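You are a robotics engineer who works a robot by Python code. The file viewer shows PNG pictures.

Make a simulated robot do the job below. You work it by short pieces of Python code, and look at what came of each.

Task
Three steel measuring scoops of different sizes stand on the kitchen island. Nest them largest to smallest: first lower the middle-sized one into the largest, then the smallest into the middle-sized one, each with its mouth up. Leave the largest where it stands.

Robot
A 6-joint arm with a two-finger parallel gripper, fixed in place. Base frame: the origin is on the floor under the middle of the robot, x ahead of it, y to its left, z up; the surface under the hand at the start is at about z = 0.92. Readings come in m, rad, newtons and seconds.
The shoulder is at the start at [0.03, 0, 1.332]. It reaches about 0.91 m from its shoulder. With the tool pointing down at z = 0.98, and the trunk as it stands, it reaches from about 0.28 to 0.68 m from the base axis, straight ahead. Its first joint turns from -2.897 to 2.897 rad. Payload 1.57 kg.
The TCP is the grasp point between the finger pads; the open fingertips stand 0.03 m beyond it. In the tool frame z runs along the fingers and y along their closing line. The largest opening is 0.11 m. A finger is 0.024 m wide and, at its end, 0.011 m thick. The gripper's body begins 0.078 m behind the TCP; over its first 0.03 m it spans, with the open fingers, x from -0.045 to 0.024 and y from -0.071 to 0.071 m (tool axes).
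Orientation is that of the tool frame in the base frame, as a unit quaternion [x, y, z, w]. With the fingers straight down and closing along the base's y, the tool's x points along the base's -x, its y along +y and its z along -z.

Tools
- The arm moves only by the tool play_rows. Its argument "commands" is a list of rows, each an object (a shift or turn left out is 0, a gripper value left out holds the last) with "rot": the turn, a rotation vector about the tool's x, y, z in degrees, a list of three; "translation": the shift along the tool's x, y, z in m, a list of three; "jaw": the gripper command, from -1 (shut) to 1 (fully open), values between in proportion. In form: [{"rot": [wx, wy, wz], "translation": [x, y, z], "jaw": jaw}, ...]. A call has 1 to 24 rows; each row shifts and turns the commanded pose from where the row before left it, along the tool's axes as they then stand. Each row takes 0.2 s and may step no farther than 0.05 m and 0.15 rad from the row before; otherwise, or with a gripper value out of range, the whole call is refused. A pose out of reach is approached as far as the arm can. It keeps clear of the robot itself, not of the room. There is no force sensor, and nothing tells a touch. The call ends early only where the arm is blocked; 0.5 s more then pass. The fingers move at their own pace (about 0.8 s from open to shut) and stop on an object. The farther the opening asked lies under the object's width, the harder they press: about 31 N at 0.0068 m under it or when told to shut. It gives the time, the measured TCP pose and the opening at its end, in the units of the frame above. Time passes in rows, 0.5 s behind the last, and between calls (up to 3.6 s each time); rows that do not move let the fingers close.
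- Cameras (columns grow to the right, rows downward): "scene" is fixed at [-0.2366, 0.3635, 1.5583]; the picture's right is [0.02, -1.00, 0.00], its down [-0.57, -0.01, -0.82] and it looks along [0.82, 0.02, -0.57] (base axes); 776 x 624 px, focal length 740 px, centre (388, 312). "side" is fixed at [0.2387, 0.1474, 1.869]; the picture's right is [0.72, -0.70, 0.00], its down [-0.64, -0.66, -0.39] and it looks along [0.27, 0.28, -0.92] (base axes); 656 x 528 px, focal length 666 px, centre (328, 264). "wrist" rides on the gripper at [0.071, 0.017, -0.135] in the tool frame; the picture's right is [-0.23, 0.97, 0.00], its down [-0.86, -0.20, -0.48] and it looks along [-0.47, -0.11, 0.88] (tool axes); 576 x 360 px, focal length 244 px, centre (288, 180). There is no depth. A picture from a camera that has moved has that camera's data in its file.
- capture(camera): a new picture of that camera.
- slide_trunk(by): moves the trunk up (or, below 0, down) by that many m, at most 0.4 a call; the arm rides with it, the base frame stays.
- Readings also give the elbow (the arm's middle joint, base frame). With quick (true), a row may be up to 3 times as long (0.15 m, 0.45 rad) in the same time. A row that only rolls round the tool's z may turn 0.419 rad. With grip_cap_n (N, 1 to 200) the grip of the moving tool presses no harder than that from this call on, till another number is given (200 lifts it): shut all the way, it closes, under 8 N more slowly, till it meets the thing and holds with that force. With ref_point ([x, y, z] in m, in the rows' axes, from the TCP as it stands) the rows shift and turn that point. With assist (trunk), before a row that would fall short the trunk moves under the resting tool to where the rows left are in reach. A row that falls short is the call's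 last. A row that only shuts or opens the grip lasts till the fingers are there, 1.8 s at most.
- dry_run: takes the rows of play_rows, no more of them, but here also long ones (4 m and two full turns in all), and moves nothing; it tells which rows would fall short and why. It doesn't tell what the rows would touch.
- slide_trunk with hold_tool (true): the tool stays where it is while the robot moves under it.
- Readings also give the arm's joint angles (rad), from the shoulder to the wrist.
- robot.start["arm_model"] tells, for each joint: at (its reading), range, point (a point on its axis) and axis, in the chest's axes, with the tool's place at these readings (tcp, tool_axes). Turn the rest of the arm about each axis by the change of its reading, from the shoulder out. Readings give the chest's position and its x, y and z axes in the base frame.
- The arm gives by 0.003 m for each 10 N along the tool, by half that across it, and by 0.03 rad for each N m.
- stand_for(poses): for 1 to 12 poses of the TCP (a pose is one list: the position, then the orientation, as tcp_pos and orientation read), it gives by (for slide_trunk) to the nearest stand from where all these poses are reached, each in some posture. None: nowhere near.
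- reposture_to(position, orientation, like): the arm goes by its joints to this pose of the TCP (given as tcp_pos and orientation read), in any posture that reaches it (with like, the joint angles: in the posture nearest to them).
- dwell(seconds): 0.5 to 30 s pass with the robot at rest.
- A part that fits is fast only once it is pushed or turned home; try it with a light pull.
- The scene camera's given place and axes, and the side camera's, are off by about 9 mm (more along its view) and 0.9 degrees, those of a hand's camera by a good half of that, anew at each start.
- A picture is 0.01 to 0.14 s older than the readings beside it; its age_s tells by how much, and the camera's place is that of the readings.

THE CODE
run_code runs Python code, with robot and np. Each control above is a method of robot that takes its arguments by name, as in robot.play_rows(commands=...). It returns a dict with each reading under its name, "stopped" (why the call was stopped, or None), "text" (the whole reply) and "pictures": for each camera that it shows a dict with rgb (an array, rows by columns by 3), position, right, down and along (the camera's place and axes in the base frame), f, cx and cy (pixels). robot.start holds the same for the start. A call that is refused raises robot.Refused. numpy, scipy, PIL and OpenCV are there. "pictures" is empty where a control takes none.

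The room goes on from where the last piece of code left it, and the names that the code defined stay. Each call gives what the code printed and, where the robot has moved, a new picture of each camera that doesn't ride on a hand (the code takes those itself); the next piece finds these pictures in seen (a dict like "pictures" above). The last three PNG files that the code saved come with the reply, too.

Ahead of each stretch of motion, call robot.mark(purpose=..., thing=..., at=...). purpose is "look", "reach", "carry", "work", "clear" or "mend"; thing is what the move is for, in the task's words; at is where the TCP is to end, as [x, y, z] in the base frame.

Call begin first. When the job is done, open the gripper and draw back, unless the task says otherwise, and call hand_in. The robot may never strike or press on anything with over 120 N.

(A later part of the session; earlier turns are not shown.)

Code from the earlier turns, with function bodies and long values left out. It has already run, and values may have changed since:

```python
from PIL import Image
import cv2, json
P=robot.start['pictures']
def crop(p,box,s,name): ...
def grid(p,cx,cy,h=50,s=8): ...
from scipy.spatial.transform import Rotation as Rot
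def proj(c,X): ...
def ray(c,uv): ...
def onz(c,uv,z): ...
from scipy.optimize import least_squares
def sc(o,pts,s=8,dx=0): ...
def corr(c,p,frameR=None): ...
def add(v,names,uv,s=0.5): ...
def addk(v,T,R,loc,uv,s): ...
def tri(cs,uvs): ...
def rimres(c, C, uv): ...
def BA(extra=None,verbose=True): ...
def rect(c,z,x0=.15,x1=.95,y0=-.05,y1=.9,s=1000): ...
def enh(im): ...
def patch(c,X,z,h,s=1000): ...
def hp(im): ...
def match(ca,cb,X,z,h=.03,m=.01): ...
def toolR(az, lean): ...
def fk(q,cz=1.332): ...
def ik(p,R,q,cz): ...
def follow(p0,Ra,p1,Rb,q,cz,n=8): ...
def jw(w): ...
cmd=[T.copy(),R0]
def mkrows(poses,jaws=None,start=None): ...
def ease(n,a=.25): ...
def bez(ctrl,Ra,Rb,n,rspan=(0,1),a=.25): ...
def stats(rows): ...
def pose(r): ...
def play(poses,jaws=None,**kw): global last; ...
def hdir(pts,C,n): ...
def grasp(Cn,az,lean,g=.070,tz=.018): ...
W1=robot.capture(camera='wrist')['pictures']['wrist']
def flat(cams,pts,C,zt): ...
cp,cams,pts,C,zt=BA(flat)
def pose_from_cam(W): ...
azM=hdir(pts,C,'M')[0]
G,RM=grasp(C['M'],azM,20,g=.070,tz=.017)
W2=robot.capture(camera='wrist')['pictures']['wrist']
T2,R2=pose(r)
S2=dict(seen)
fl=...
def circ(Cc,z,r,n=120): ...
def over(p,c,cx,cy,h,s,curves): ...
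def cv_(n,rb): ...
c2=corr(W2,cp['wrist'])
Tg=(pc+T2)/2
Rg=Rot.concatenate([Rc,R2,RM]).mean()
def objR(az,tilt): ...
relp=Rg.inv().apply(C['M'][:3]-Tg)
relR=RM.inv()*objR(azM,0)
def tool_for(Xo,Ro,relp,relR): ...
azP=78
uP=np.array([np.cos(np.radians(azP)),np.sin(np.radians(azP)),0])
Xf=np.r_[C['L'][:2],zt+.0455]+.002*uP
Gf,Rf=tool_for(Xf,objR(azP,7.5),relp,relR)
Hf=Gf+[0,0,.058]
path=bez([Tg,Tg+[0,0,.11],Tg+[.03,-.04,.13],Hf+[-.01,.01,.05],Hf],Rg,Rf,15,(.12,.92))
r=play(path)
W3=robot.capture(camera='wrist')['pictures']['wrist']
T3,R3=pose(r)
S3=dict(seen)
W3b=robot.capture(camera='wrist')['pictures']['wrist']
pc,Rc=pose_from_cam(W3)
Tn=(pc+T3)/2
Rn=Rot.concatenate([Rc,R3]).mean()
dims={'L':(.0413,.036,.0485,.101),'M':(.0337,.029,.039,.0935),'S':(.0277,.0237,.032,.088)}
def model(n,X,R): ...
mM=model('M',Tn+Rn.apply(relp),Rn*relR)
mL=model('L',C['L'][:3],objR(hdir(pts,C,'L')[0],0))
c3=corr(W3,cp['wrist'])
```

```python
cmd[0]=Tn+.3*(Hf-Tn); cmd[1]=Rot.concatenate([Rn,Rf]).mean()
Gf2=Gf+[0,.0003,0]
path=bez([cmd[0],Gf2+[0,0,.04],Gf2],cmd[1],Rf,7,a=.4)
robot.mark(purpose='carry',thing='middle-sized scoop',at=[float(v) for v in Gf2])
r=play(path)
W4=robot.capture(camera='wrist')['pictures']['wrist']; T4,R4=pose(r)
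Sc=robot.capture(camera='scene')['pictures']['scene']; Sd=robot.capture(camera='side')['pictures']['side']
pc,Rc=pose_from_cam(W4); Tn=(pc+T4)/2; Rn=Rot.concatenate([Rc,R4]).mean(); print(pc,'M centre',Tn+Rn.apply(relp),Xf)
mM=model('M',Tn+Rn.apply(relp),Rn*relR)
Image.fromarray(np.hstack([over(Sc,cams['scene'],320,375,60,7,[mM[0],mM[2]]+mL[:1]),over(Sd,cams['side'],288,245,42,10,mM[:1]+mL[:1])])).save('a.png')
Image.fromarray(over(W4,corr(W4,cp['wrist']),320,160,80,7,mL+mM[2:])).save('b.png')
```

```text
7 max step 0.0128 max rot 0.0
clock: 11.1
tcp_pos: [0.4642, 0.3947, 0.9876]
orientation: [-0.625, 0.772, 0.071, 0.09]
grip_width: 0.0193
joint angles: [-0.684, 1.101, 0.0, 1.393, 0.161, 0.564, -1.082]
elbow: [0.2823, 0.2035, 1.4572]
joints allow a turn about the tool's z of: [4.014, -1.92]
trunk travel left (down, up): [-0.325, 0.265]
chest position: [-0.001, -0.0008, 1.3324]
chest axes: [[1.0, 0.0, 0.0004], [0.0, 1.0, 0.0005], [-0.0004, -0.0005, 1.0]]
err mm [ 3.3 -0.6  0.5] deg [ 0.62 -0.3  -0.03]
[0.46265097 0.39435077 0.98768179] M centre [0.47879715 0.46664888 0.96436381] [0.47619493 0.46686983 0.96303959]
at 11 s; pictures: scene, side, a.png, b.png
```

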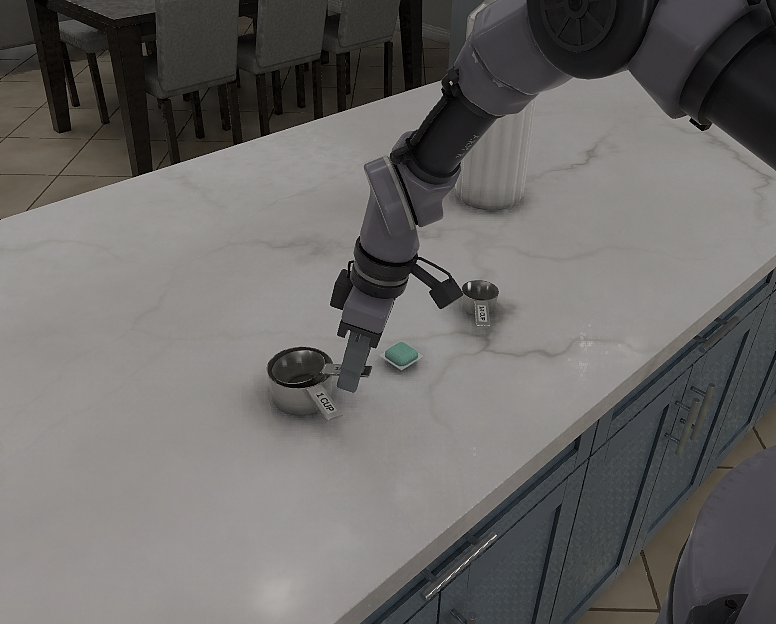

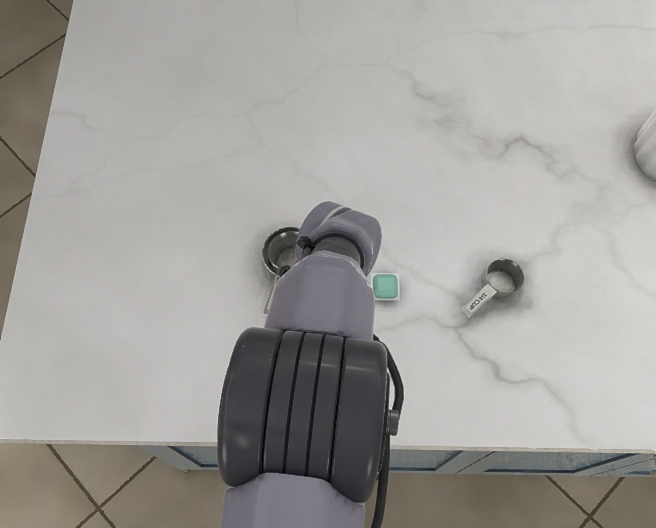

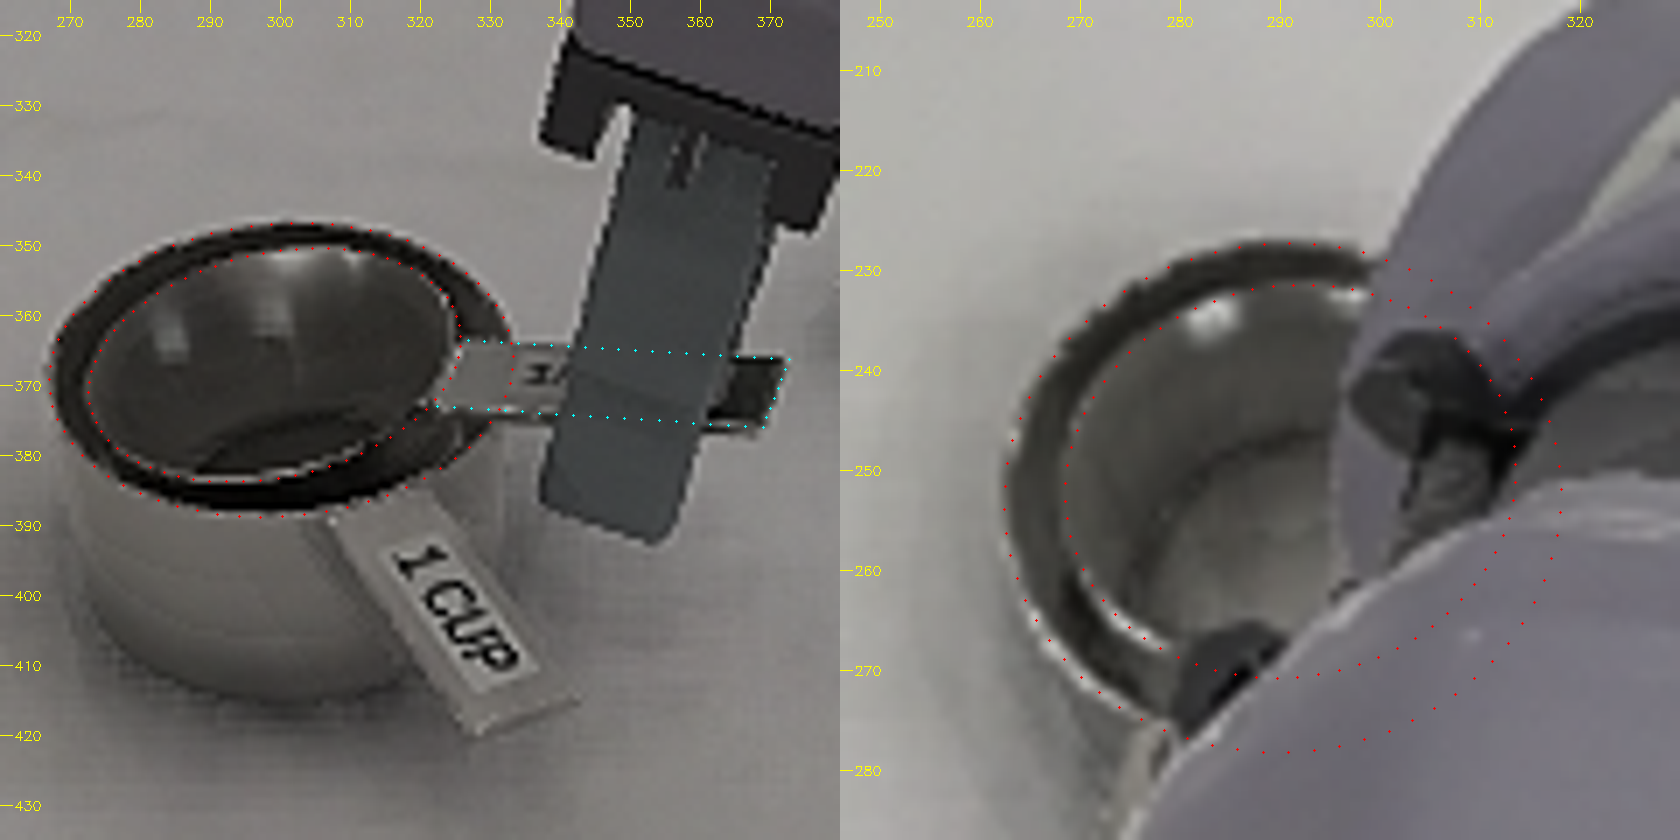

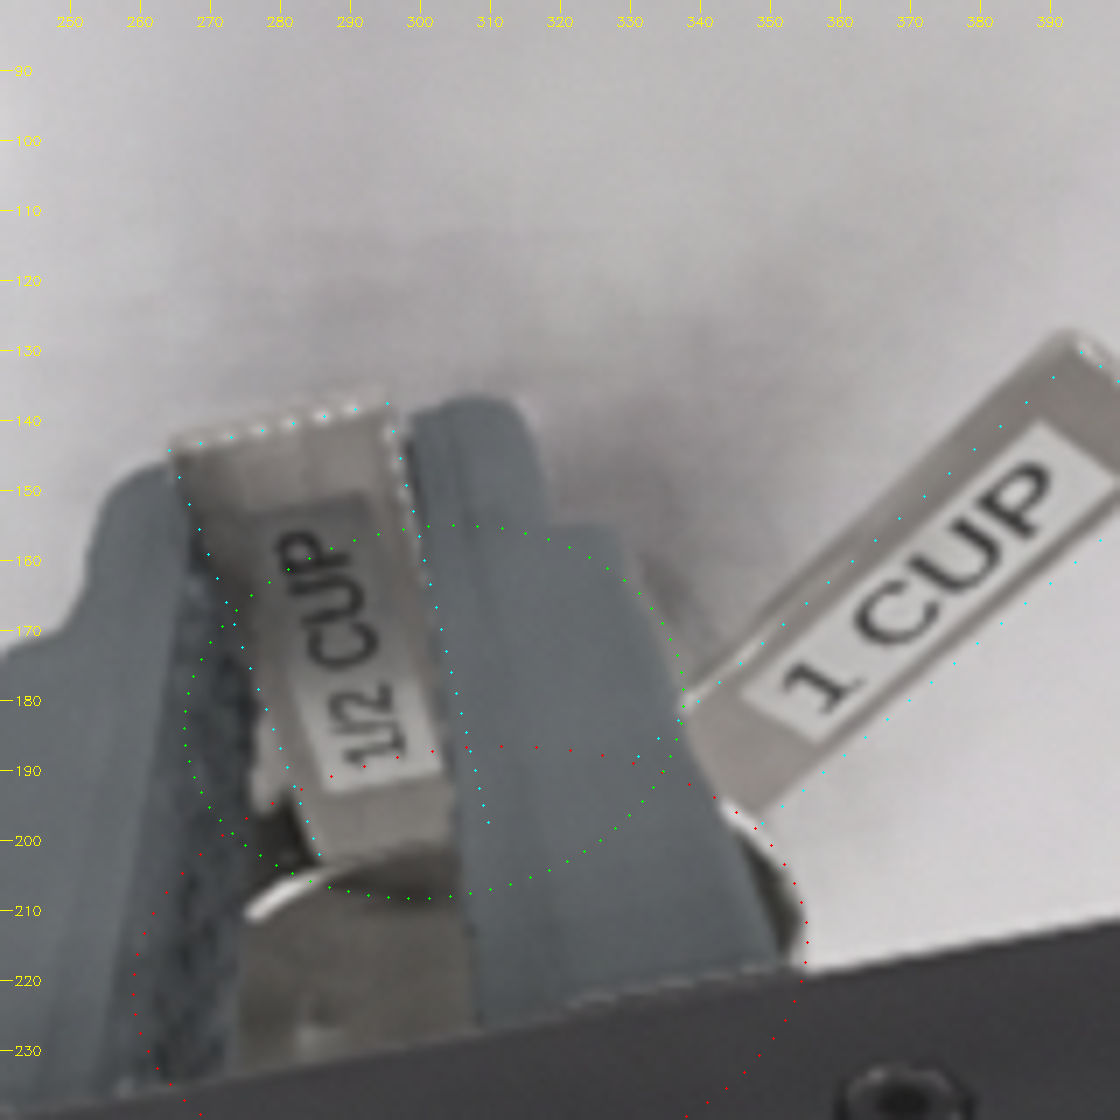

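```python
cmd[0]=cmd[0]+.5*(Tn-cmd[0]); cmd[1]=Rot.concatenate([Rn,Rf]).mean()
p0,Ra=cmd[0].copy(),cmd[1]
U=p0-Ra.apply([0,0,.05])
azS=hdir(pts,C,'S')[0]; GS,RS=grasp(C['S'],azS,16,g=.068,tz=.017); HS=GS-RS.apply([0,0,.055]); print(GS,HS)
pathA=[(p0,Ra)]+bez([p0,U],Ra,Ra,3)
pathB=bez([U,U+[.01,-.02,.04],HS+[-.02,.03,.05],HS],Ra,RS,14,(0,1),a=.2)
stats(mkrows(pathB,start=pathA[-1])); print(robot.dry_run(commands=mkrows(pathA+pathB))['text'])
robot.mark(purpose='clear',thing='middle-sized scoop',at=[float(v) for v in U])
r=play(pathA,[jw(.036)]*4)
if r['stopped'] is None and r['grip_width']>.03:
    robot.mark(purpose='reach',thing='smallest scoop',at=[float(v) for v in HS])
    r=play(pathB,[None]*3+[jw(.048)]*11)
    T5,R5=pose(r); w5=r['grip_width']
    W5=robot.capture(camera='wrist')['pictures']['wrist']
    Image.fromarray(W5['rgb']).resize((1728,1080),Image.BICUBIC).save('w.png')
```

```text
[0.61237168 0.22171274 0.96528989] [0.5972188  0.22217905 1.01815928]
14 max step 0.0198 max rot 0.12
every row is in reach
4 max step 0.0212 max rot 0.0
clock: 12.8
tcp_pos: [0.4595, 0.386, 1.036]
orientation: [-0.625, 0.773, 0.071, 0.084]
grip_width: 0.0362
joint angles: [-0.67, 0.979, 0.0, 1.47, 0.117, 0.628, -1.08]
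elbow: [0.2676, 0.1895, 1.4906]
joints allow a turn about the tool's z of: [4.014, -1.92]
trunk travel left (down, up): [-0.325, 0.265]
chest position: [-0.0013, -0.0001, 1.3312]
chest axes: [[1.0, 0.0, -0.0001], [0.0, 1.0, -0.0001], [0.0001, 0.0001, 1.0]]
err mm [-0.3  1.9 -0.1] deg [-0.09  0.37 -0.06]
14 max step 0.0198 max rot 0.12
clock: 16.1
tcp_pos: [0.5965, 0.225, 1.0171]
orientation: [0.016, 0.99, -0.003, 0.138]
grip_width: 0.048
joint angles: [-0.426, 1.058, 0.0, 1.382, -0.412, 0.543, 0.548]
elbow: [0.3205, 0.1291, 1.4666]
joints allow a turn about the tool's z of: [2.443, -3.491]
trunk travel left (down, up): [-0.325, 0.265]
chest position: [-0.0013, -0.0003, 1.3312]
chest axes: [[1.0, 0.0, -0.0001], [0.0, 1.0, 0.0001], [0.0001, -0.0001, 1.0]]
err mm [-0.7  2.8 -1.1] deg [-0.08  0.13 -0.1 ]
at 16 s; pictures: scene, side, w.png
```

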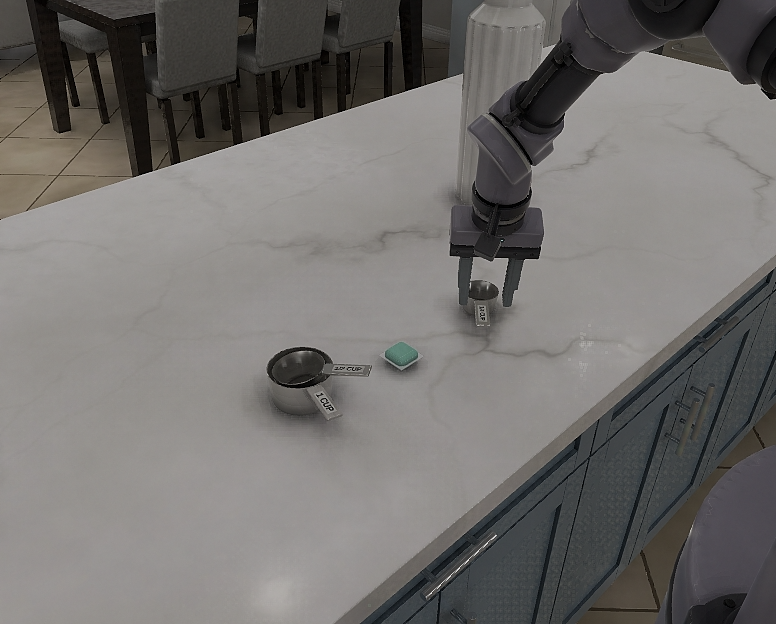

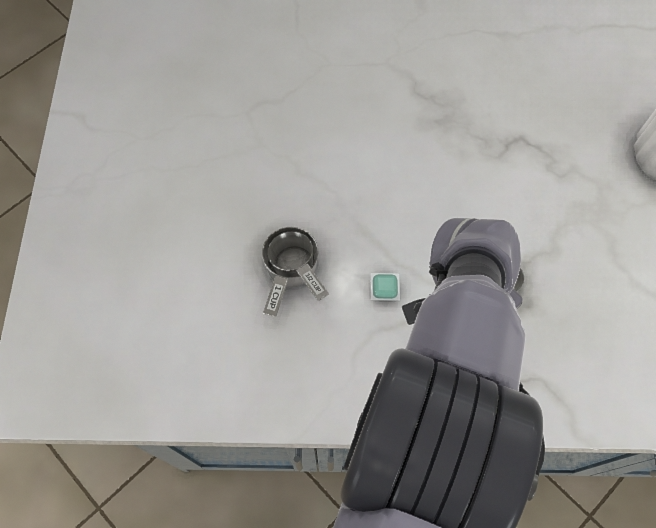

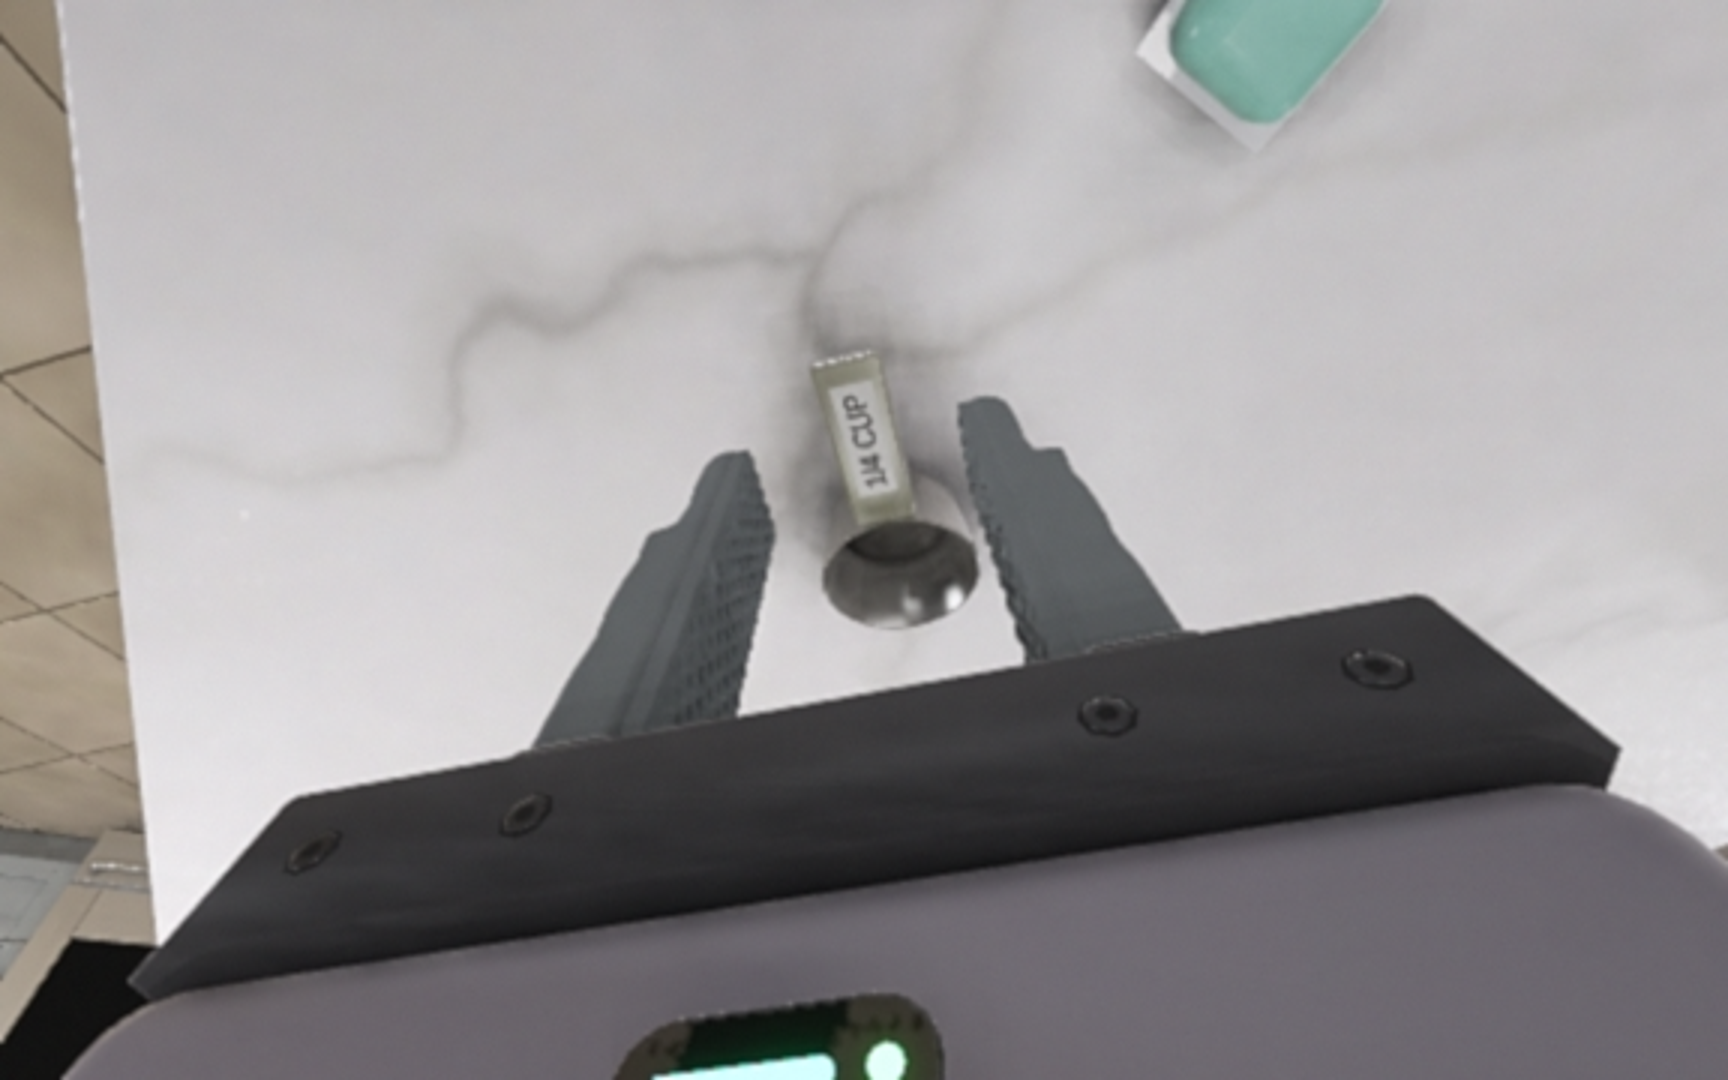

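```python
S5=dict(seen)
pc5,Rc5=pose_from_cam(W5); print(pc5,T5,HS)
c5=corr(W5,cp['wrist'])
Image.fromarray(over(W5,c5,292,162,55,10,model('S',C['S'][:3],objR(azS,0)))).save('a.png')
Image.fromarray(np.hstack([over(S5['scene'],cams['scene'],320,378,60,7,[mM[0],mM[2]]+mL[:1]),over(S5['side'],cams['side'],295,272,52,8,[mM[0],mM[2]]+mL[:1])[:832].__class__(0) if False else np.pad(over(S5['side'],cams['side'],295,272,52,8,[mM[0],mM[2]]+mL[:1]),((0,8),(0,0),(0,0)))])).save('b.png')
Image.fromarray(np.hstack([grid(S5['scene'],320,378,60,8),grid(S5['side'],295,272,48,10)])).save('c.png')
```

```text
[0.59677535 0.22598412 1.01592908] [0.5965 0.225  1.0171] [0.5972188  0.22217905 1.01815928]
at 16 s; pictures: a.png, b.png, c.png
```

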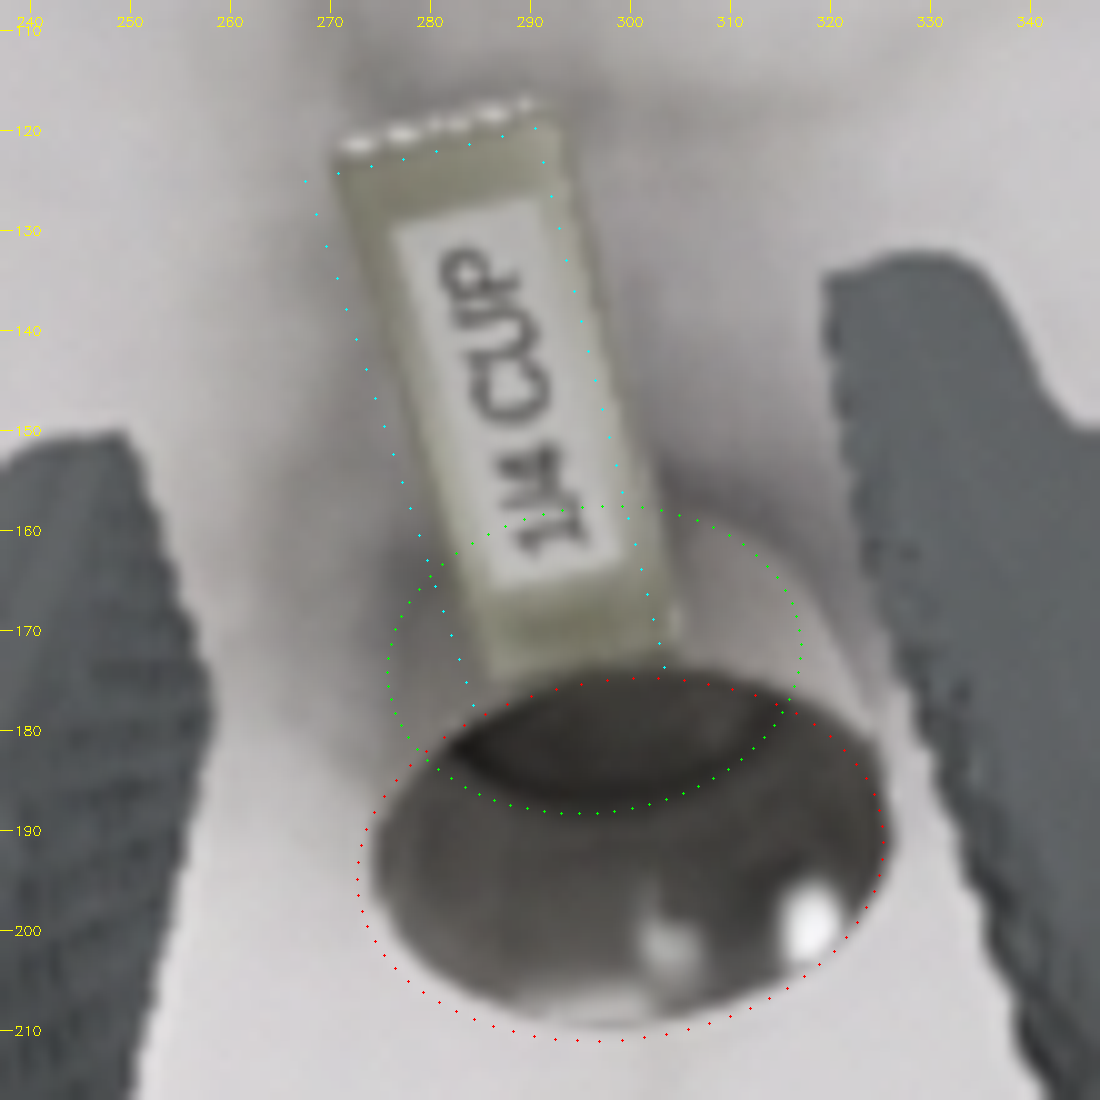

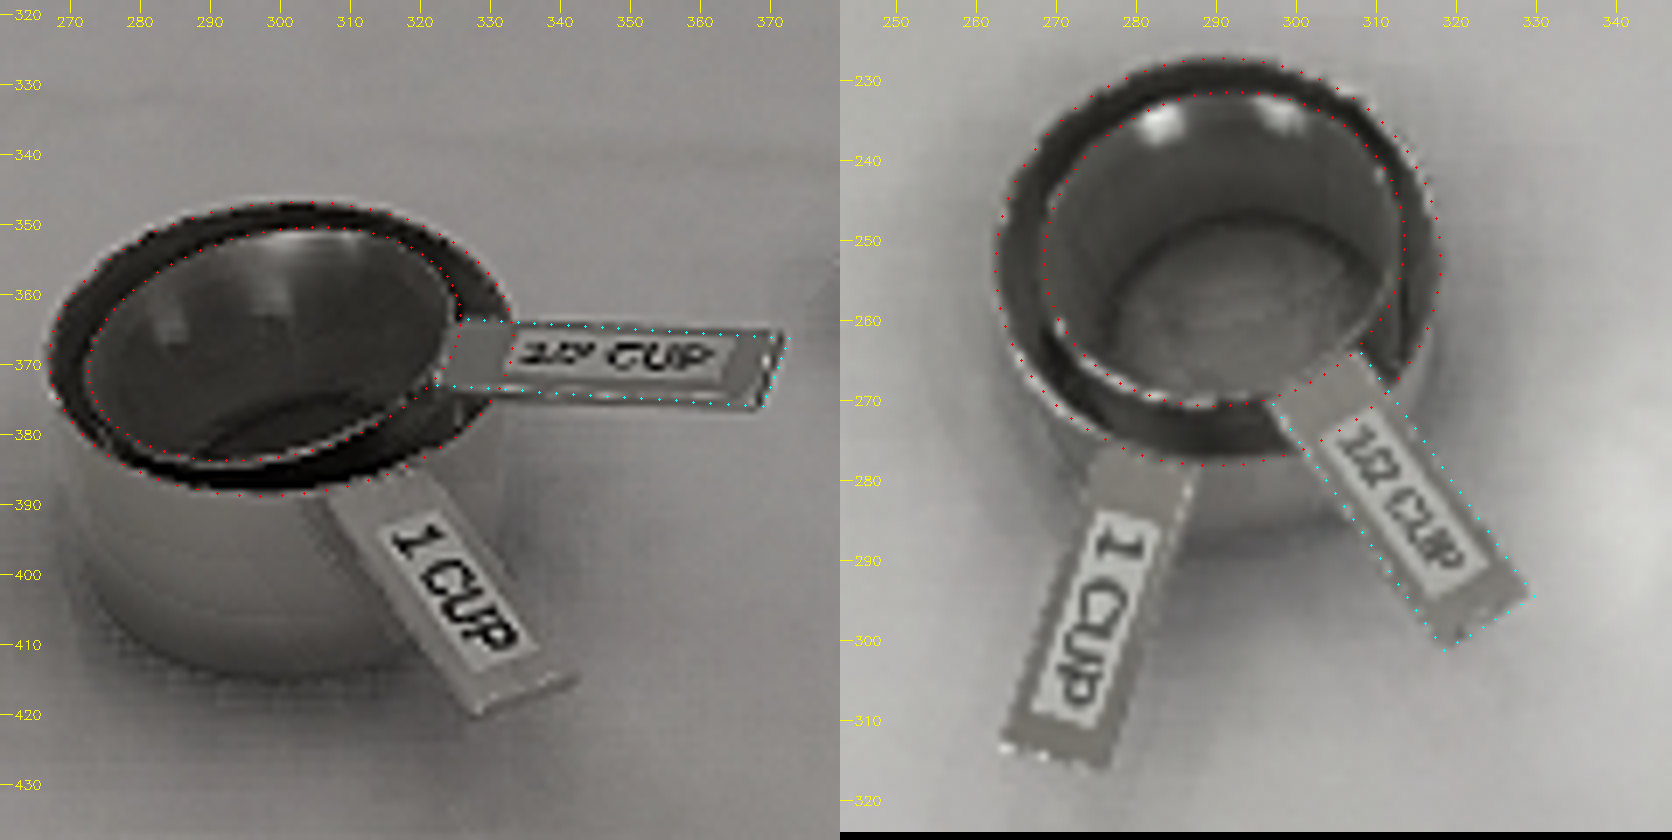

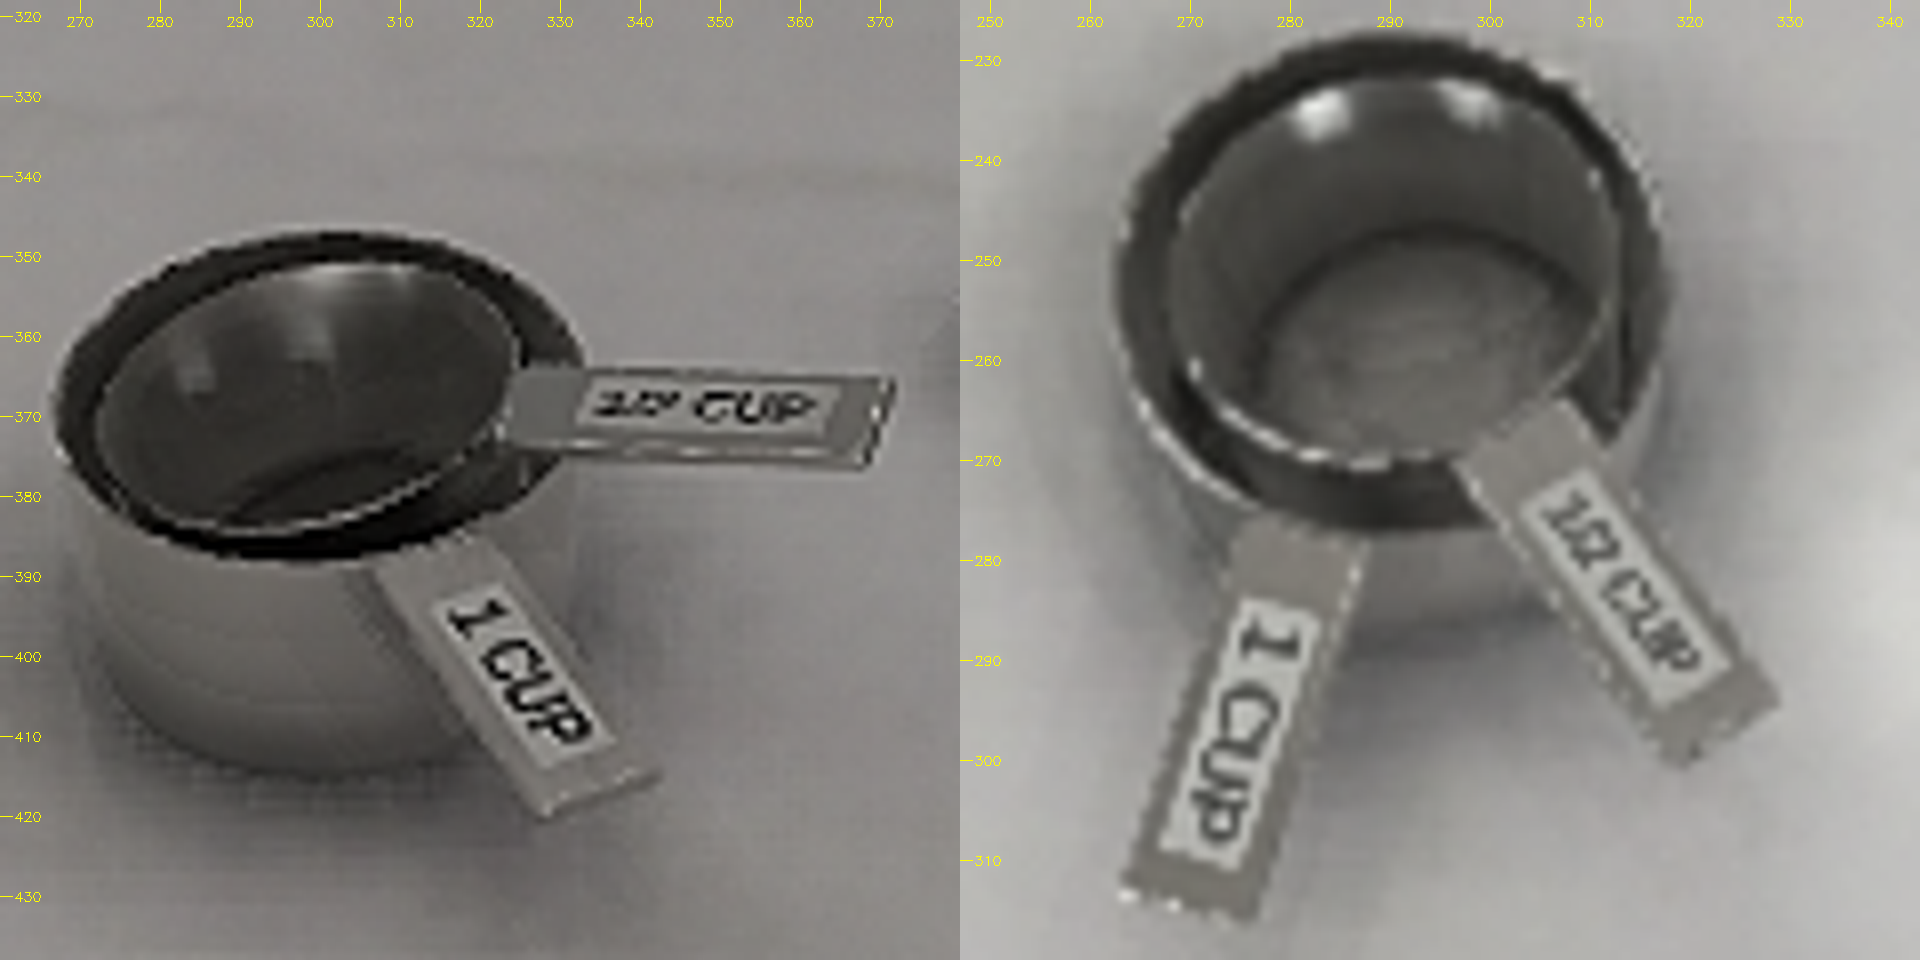

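```python
from scipy.optimize import minimize
def curveres(c,X3,uv):
    q=proj(c,X3); out=[]
    for u in uv:
        i=np.argmin(np.linalg.norm(q[:-1]-u,axis=1)); t=q[i+1]-q[i-1 if i else -2]; t/=np.linalg.norm(t); e=u-q[i]; out.append(e[0]*t[1]-e[1]*t[0])
    return np.array(out)
def fitpose(n,X0,Ro,rimobs,ptobs):
    rt,rb,h,hl=dims[n]
    def f(x):
        X=X0+x[:3]; R=Ro*Rot.from_rotvec(x[3:]); r=[]
        for c,uv in rimobs: r.append(curveres(c,X+R.apply(circ([0,0],0,rt-.0003,721)),uv))
        for c,loc,uv in ptobs: r.append(proj(c,X+R.apply(loc))[0]-uv)
        return np.concatenate(r)
    s=least_squares(f,np.zeros(6),diff_step=None,x_scale=[.001]*3+[.02]*3); R=Ro*Rot.from_rotvec(s.x[3:])
    print(n,(X0+s.x[:3]).round(4),R.as_euler('ZYX',degrees=True).round(1),'rms',np.sqrt(np.mean(s.fun**2)).round(2)); return X0+s.x[:3],R
o1=(260,318);o2=(247,224)
hl=dims['M'][3]
XM,RMo=fitpose('M',Xf,objR(78,7.5),
 [(cams['scene'],sc(o1,[(96,430),(120,365),(200,300),(300,267),(370,261),(450,275),(510,315),(523,355),(470,448),(400,495),(320,524),(240,533),(160,515),(112,478)])),
  (cams['side'],sc(o2,[(1172,280),(1185,205),(1240,130),(1320,88),(1410,77),(1500,93),(1575,150),(1615,230),(1610,310),(1370,463),(1290,447),(1230,412),(1192,365)],10,960))],
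 [(cams['scene'],[-hl,.0093,0],sc(o1,[(863,460)])[0]),(cams['scene'],[-hl,-.0093,0],sc(o1,[(892,377)])[0]),
  (cams['side'],[-hl,.0093,0],sc(o2,[(1675,765)],10,960)[0]),(cams['side'],[-hl,-.0093,0],sc(o2,[(1780,703)],10,960)[0])])
XL=C['L'][:3].copy()
wall=.0012; ft=.0025; ht=.0028
def gaps(X,R):
    rt,rb,h,hl=dims['S']; Rt,Rb,H,_=dims['M']
    bot=RMo.inv().apply(X+R.apply(circ([0,0],-h,rb,73))-XM)
    rin=lambda z:(Rt-wall)+(Rt-Rb)*z/H
    g_floor=(bot[:,2]+H-ft); g_bw=rin(bot[:,2])-np.hypot(bot[:,0],bot[:,1])
    mr=R.inv().apply(XM+RMo.apply(circ([0,0],0,Rt-wall,73))-X)
    g_rim=np.hypot(mr[:,0],mr[:,1])-(rt+(rt-rb)*np.minimum(mr[:,2],0)/h)
    gh=[]
    for XX,RR,rr in ((XM,RMo,Rt-.0006),(XL,Rot.identity(),dims['L'][0]-.0006)):
        q=R.inv().apply(XX+RR.apply(circ([0,0],0,rr,721))-X); q=q[q[:,0]<-.015]; q=q[np.argsort(q[:,1])]
        gh.append(-ht-np.interp([-.0093,.0093],q[:,1],q[:,2]))
    return g_floor,g_bw,g_rim,gh[0],gh[1]
def rest(az,cl=.0015):
    def pr(x): return XM+x[:3]/1000,Rot.from_euler('ZYX',[az,x[3],x[4]],degrees=True)
    def obj(x): X,R=pr(x); return (X+R.apply([-.015,0,-.015]))[2]*1000
    def con(x): g=gaps(*pr(x)); return np.concatenate([g[0],g[1]-cl,g[2]-cl,g[3],g[4]])*1000
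    s=minimize(obj,[0,0,6,5,0],constraints={'type':'ineq','fun':con},method='SLSQP',options={'eps':1e-3,'maxiter':300})
    X,R=pr(s.x); print('az',az,s.x.round(1),'tilt',np.degrees(np.arccos(R.apply([0,0,1])[2])).round(1),[round(g.min()*1000,1) for g in gaps(X,R)]); return X,R
for az in (-18,-30,-50,-90):
    for cl in (0,.0012): rest(az,cl)
```

```text
M [0.4781 0.4676 0.9646] [78.2  7.8 -1.2] rms 0.33
az -18 [ 4.6  0.3 -0.6  6.8 -0.9] tilt 6.9 [np.float64(0.0), np.float64(0.0), np.float64(0.0), np.float64(1.2), np.float64(0.0)]
az -18 [ 3.2 -0.4 -0.6  7.  -1.5] tilt 7.2 [np.float64(-0.0), np.float64(1.2), np.float64(1.2), np.float64(1.1), np.float64(-0.0)]
az -30 [ 4.5 -0.5 -0.3  6.4 -0.6] tilt 6.5 [np.float64(-0.0), np.float64(-0.0), np.float64(0.0), np.float64(2.2), np.float64(0.0)]
az -30 [ 2.9 -1.2 -0.2  6.5 -0.8] tilt 6.5 [np.float64(-0.0), np.float64(1.2), np.float64(1.2), np.float64(1.9), np.float64(0.0)]
az -50 [ 4.1 -1.9  0.2  5.7  0.8] tilt 5.7 [np.float64(-0.0), np.float64(-0.0), np.float64(0.0), np.float64(3.4), np.float64(0.0)]
az -50 [ 2.1 -2.1  0.3  5.7  0.6] tilt 5.8 [np.float64(0.0), np.float64(1.2), np.float64(1.2), np.float64(3.2), np.float64(-0.0)]
az -90 [-1.5 -2.5  0.5  5.7  0.1] tilt 5.7 [np.float64(0.0), np.float64(1.2), np.float64(1.2), np.float64(5.2), np.float64(-0.0)]
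az -90 [-1.4 -2.5  0.5  5.7  0.1] tilt 5.7 [np.float64(0.0), np.float64(1.2), np.float64(1.2), np.float64(5.2), np.float64(-0.0)]
at 16 s; pictures: none, as the robot has not moved
```

```python
cmd[0]=np.array([.5975,.2243,1.0167]); cmd[1]=Rot.concatenate([Rc5,R5,RS]).mean()
path=bez([cmd[0],GS-RS.apply([0,0,.03]),GS],cmd[1],RS,5)
robot.mark(purpose='reach',thing='smallest scoop',at=[float(v) for v in GS])
r=play(path+[path[-1]],[jw(.036)]*5+[-1])
W6=robot.capture(camera='wrist')['pictures']['wrist']; T6,R6=pose(r)
pc6,Rc6=pose_from_cam(W6); print(pc6)
Image.fromarray(over(W6,corr(W6,cp['wrist']),288,180,55,10,model('S',C['S'][:3],objR(azS,0)))).save('a.png')
```

```text
6 max step 0.0136 max rot 0.001
clock: 18.2
tcp_pos: [0.6099, 0.2215, 0.967]
orientation: [0.016, 0.99, -0.003, 0.138]
grip_width: 0.019
joint angles: [-0.41, 1.199, 0.0, 1.258, -0.408, 0.52, 0.545]
elbow: [0.3377, 0.1328, 1.4208]
joints allow a turn about the tool's z of: [2.443, -3.491]
trunk travel left (down, up): [-0.325, 0.265]
chest position: [-0.0014, -0.0002, 1.3312]
chest axes: [[1.0, 0.0, 0.0], [0.0, 1.0, 0.0], [0.0, 0.0, 1.0]]
err mm [-2.5 -0.2  1.7] deg [-0.08  0.13 -0.1 ]
[0.61141736 0.22209791 0.96757907]
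at 18 s; pictures: scene, side, a.png
```

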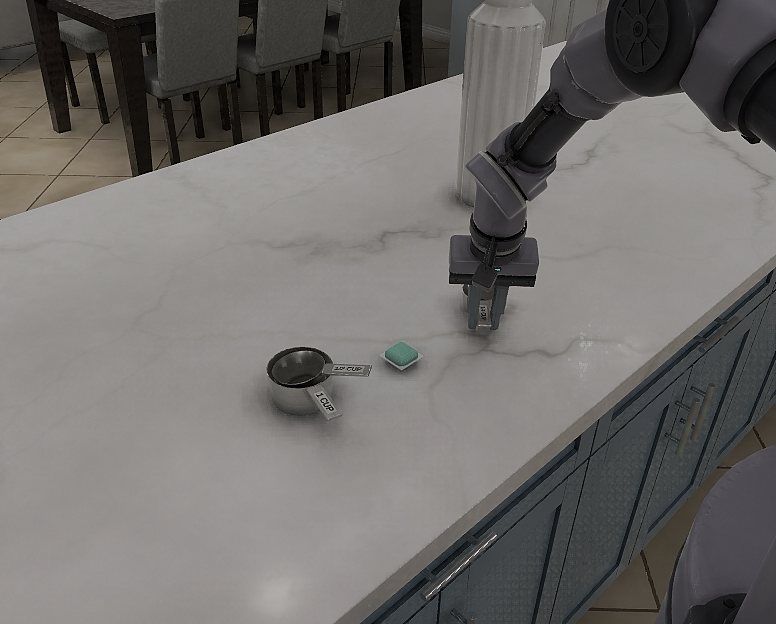

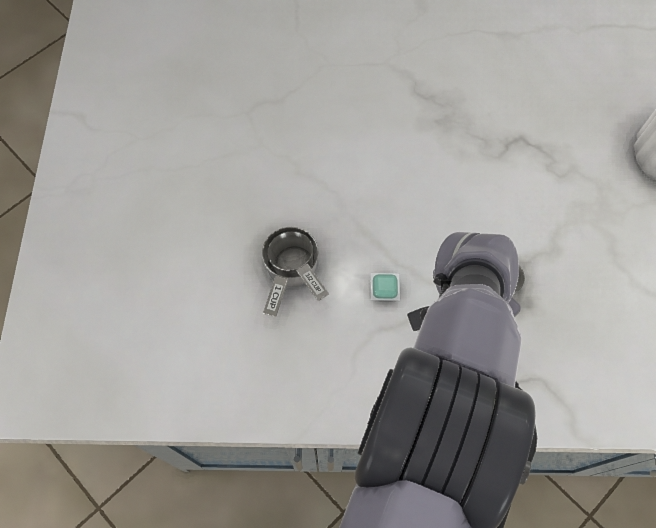

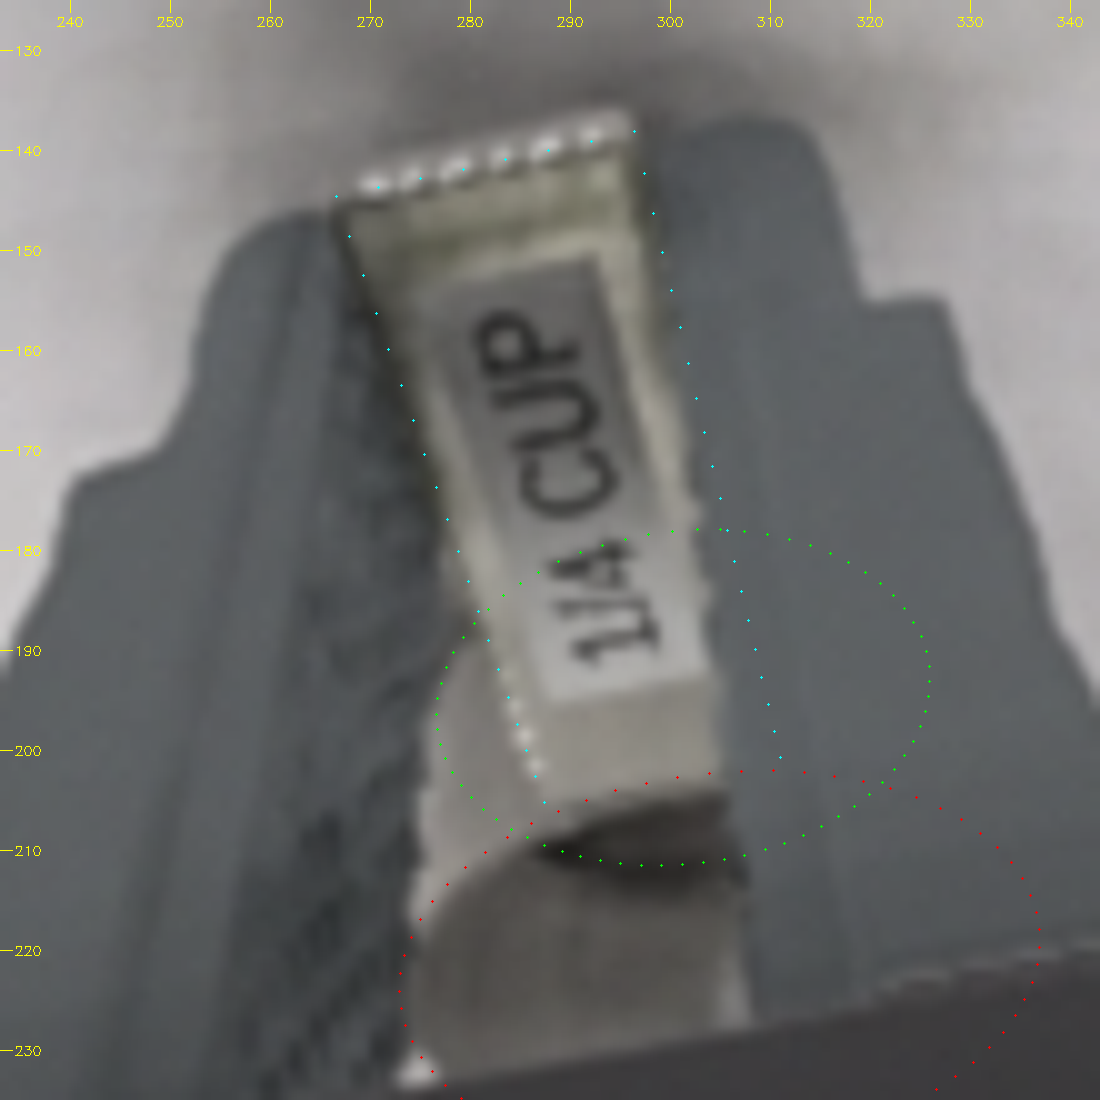

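```python
Tg=(pc6+T6+GS)/3; Rg=Rot.concatenate([Rc6,R6,RS]).mean()
relpS=Rg.inv().apply(C['S'][:3]-Tg); print(relpS); relpS[1]=0
relRS=RS.inv()*objR(azS,0)
for cl in (.0016,.002,.0023): XS,RSo=rest(-21,cl)
XS,RSo=rest(-21,.002)
Gf,Rf=tool_for(XS,RSo,relpS,relRS); print(XS,Gf)
# finger clearance to the big handle and wall with fingers opened to 0.034
fp=np.array([[x,s*y,z] for x in np.linspace(-.012,.012,7) for s in(1,-1) for y in(.017,.029) for z in(.03,.015,0)])
F=objR(hdir(pts,C,'L')[0],0).inv().apply(Gf+Rf.apply(fp)-XL)
print('to L handle',(np.abs(F[:,1])-.0095).min(),'to L wall',np.hypot(F[:,0],F[:,1]).min()-.0415)
cmd[0]=Tg; cmd[1]=Rg
Hf=Gf+[0,0,.05]
path=bez([Tg,Tg+[0,0,.11],Tg+[-.04,.05,.13],Hf+[.01,-.015,.055],Hf],Rg,Rf,15,(.12,.92))
for p,R in path:
    X=p+R.apply(relpS); print(p.round(3),'cup',X.round(3),'dist to L',np.linalg.norm(X[:2]-XL[:2]).round(3),'bottom over L rim',(X[2]-.035-XL[2]).round(3))
d=robot.dry_run(commands=mkrows(path+[(Gf,Rf)]))['text']; print(d)
if 'every row' in d:
    robot.mark(purpose='carry',thing='smallest scoop',at=[float(v) for v in Hf])
    r=play(path); T7,R7=pose(r)
    W7=robot.capture(camera='wrist')['pictures']['wrist']
    Sc=robot.capture(camera='scene')['pictures']['scene']; Sd=robot.capture(camera='side')['pictures']['side']
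    pc,Rc=pose_from_cam(W7); Tn=(pc+T7)/2; Rn=Rot.concatenate([Rc,R7]).mean(); print(pc,'S centre',Tn+Rn.apply(relpS),XS)
    mS=model('S',Tn+Rn.apply(relpS),Rn*relRS); mM=model('M',XM,RMo)
    Image.fromarray(np.hstack([grid(Sc,305,360,48,10),grid(Sd,285,250,40,12)])).save('a.png')
    Image.fromarray(np.hstack([over(Sc,cams['scene'],305,360,48,10,mS+mM[:1]),over(Sd,cams['side'],285,250,40,12,mS+mM[:1])])).save('b.png')
    Image.fromarray(over(W7,corr(W7,cp['wrist']),270,160,80,7,[mL[0],mL[2],mM[0],mM[2],mS[2]])).save('c.png')
```

```text
[-6.64400407e-02  3.74310236e-05  3.62559095e-02]
az -21 [ 2.5 -1.  -0.4  6.9 -1.5] tilt 7.1 [np.float64(-0.0), np.float64(1.6), np.float64(1.6), np.float64(1.3), np.float64(-0.0)]
az -21 [ 1.6 -1.5 -0.4  7.1 -2.4] tilt 7.5 [np.float64(0.0), np.float64(2.0), np.float64(2.0), np.float64(1.3), np.float64(-0.0)]
az -21 [ 1.5 -1.4  0.1  6.7 -3.3] tilt 7.5 [np.float64(0.8), np.float64(2.3), np.float64(2.3), np.float64(1.7), np.float64(0.0)]
az -21 [ 1.6 -1.5 -0.4  7.1 -2.4] tilt 7.5 [np.float64(0.0), np.float64(2.0), np.float64(2.0), np.float64(1.3), np.float64(-0.0)]
[0.47975309 0.46614007 0.96413359] [0.41349841 0.49230396 0.98971755]
to L handle 0.01347838616464526 to L wall 0.011980514000648625
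[0.611 0.222 0.974] cup [0.685 0.22  0.957] dist to L 0.322 bottom over L rim -0.044
[0.61  0.223 0.989] cup [0.684 0.22  0.973] dist to L 0.321 bottom over L rim -0.028
[0.607 0.228 1.016] cup [0.68  0.225 0.999] dist to L 0.315 bottom over L rim -0.002
[0.595 0.243 1.044] cup [0.669 0.238 1.026] dist to L 0.298 bottom over L rim 0.025
[0.578 0.266 1.063] cup [0.651 0.259 1.044] dist to L 0.271 bottom over L rim 0.043
[0.558 0.293 1.073] cup [0.63  0.283 1.054] dist to L 0.239 bottom over L rim 0.053
[0.538 0.32  1.079] cup [0.609 0.308 1.059] dist to L 0.206 bottom over L rim 0.058
[0.517 0.348 1.082] cup [0.588 0.333 1.06 ] dist to L 0.173 bottom over L rim 0.059
[0.497 0.377 1.082] cup [0.567 0.359 1.059] dist to L 0.14 bottom over L rim 0.058
[0.476 0.405 1.08 ] cup [0.545 0.385 1.056] dist to L 0.106 bottom over L rim 0.055
[0.456 0.433 1.075] cup [0.524 0.41  1.051] dist to L 0.073 bottom over L rim 0.049
[0.437 0.46  1.067] cup [0.503 0.435 1.042] dist to L 0.041 bottom over L rim 0.04
[0.422 0.48  1.056] cup [0.488 0.454 1.031] dist to L 0.017 bottom over L rim 0.029
[0.415 0.49  1.046] cup [0.482 0.463 1.02 ] dist to L 0.006 bottom over L rim 0.019
[0.413 0.492 1.04 ] cup [0.48  0.466 1.014] dist to L 0.004 bottom over L rim 0.013
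every row is in reach
15 max step 0.0349 max rot 0.038
clock: 21.6
tcp_pos: [0.4124, 0.4921, 1.0366]
orientation: [0.177, 0.981, -0.035, 0.071]
grip_width: 0.019
joint angles: [-0.972, 1.222, 0.0, 0.909, -0.518, 1.199, 1.098]
elbow: [0.2184, 0.2791, 1.4176]
joints allow a turn about the tool's z of: [1.92, -4.014]
trunk travel left (down, up): [-0.325, 0.265]
chest position: [-0.0014, -0.0002, 1.3312]
chest axes: [[1.0, 0.0, 0.0], [0.0, 1.0, 0.0], [0.0, 0.0, 1.0]]
err mm [-1.1 -0.2 -3.1] deg [-0.1   0.16  0.05]
[0.41152407 0.49171811 1.03759538] S centre [0.47817202 0.46576242 1.01138074] [0.47975309 0.46614007 0.96413359]
at 22 s; pictures: scene, side, a.png, b.png, c.png
```

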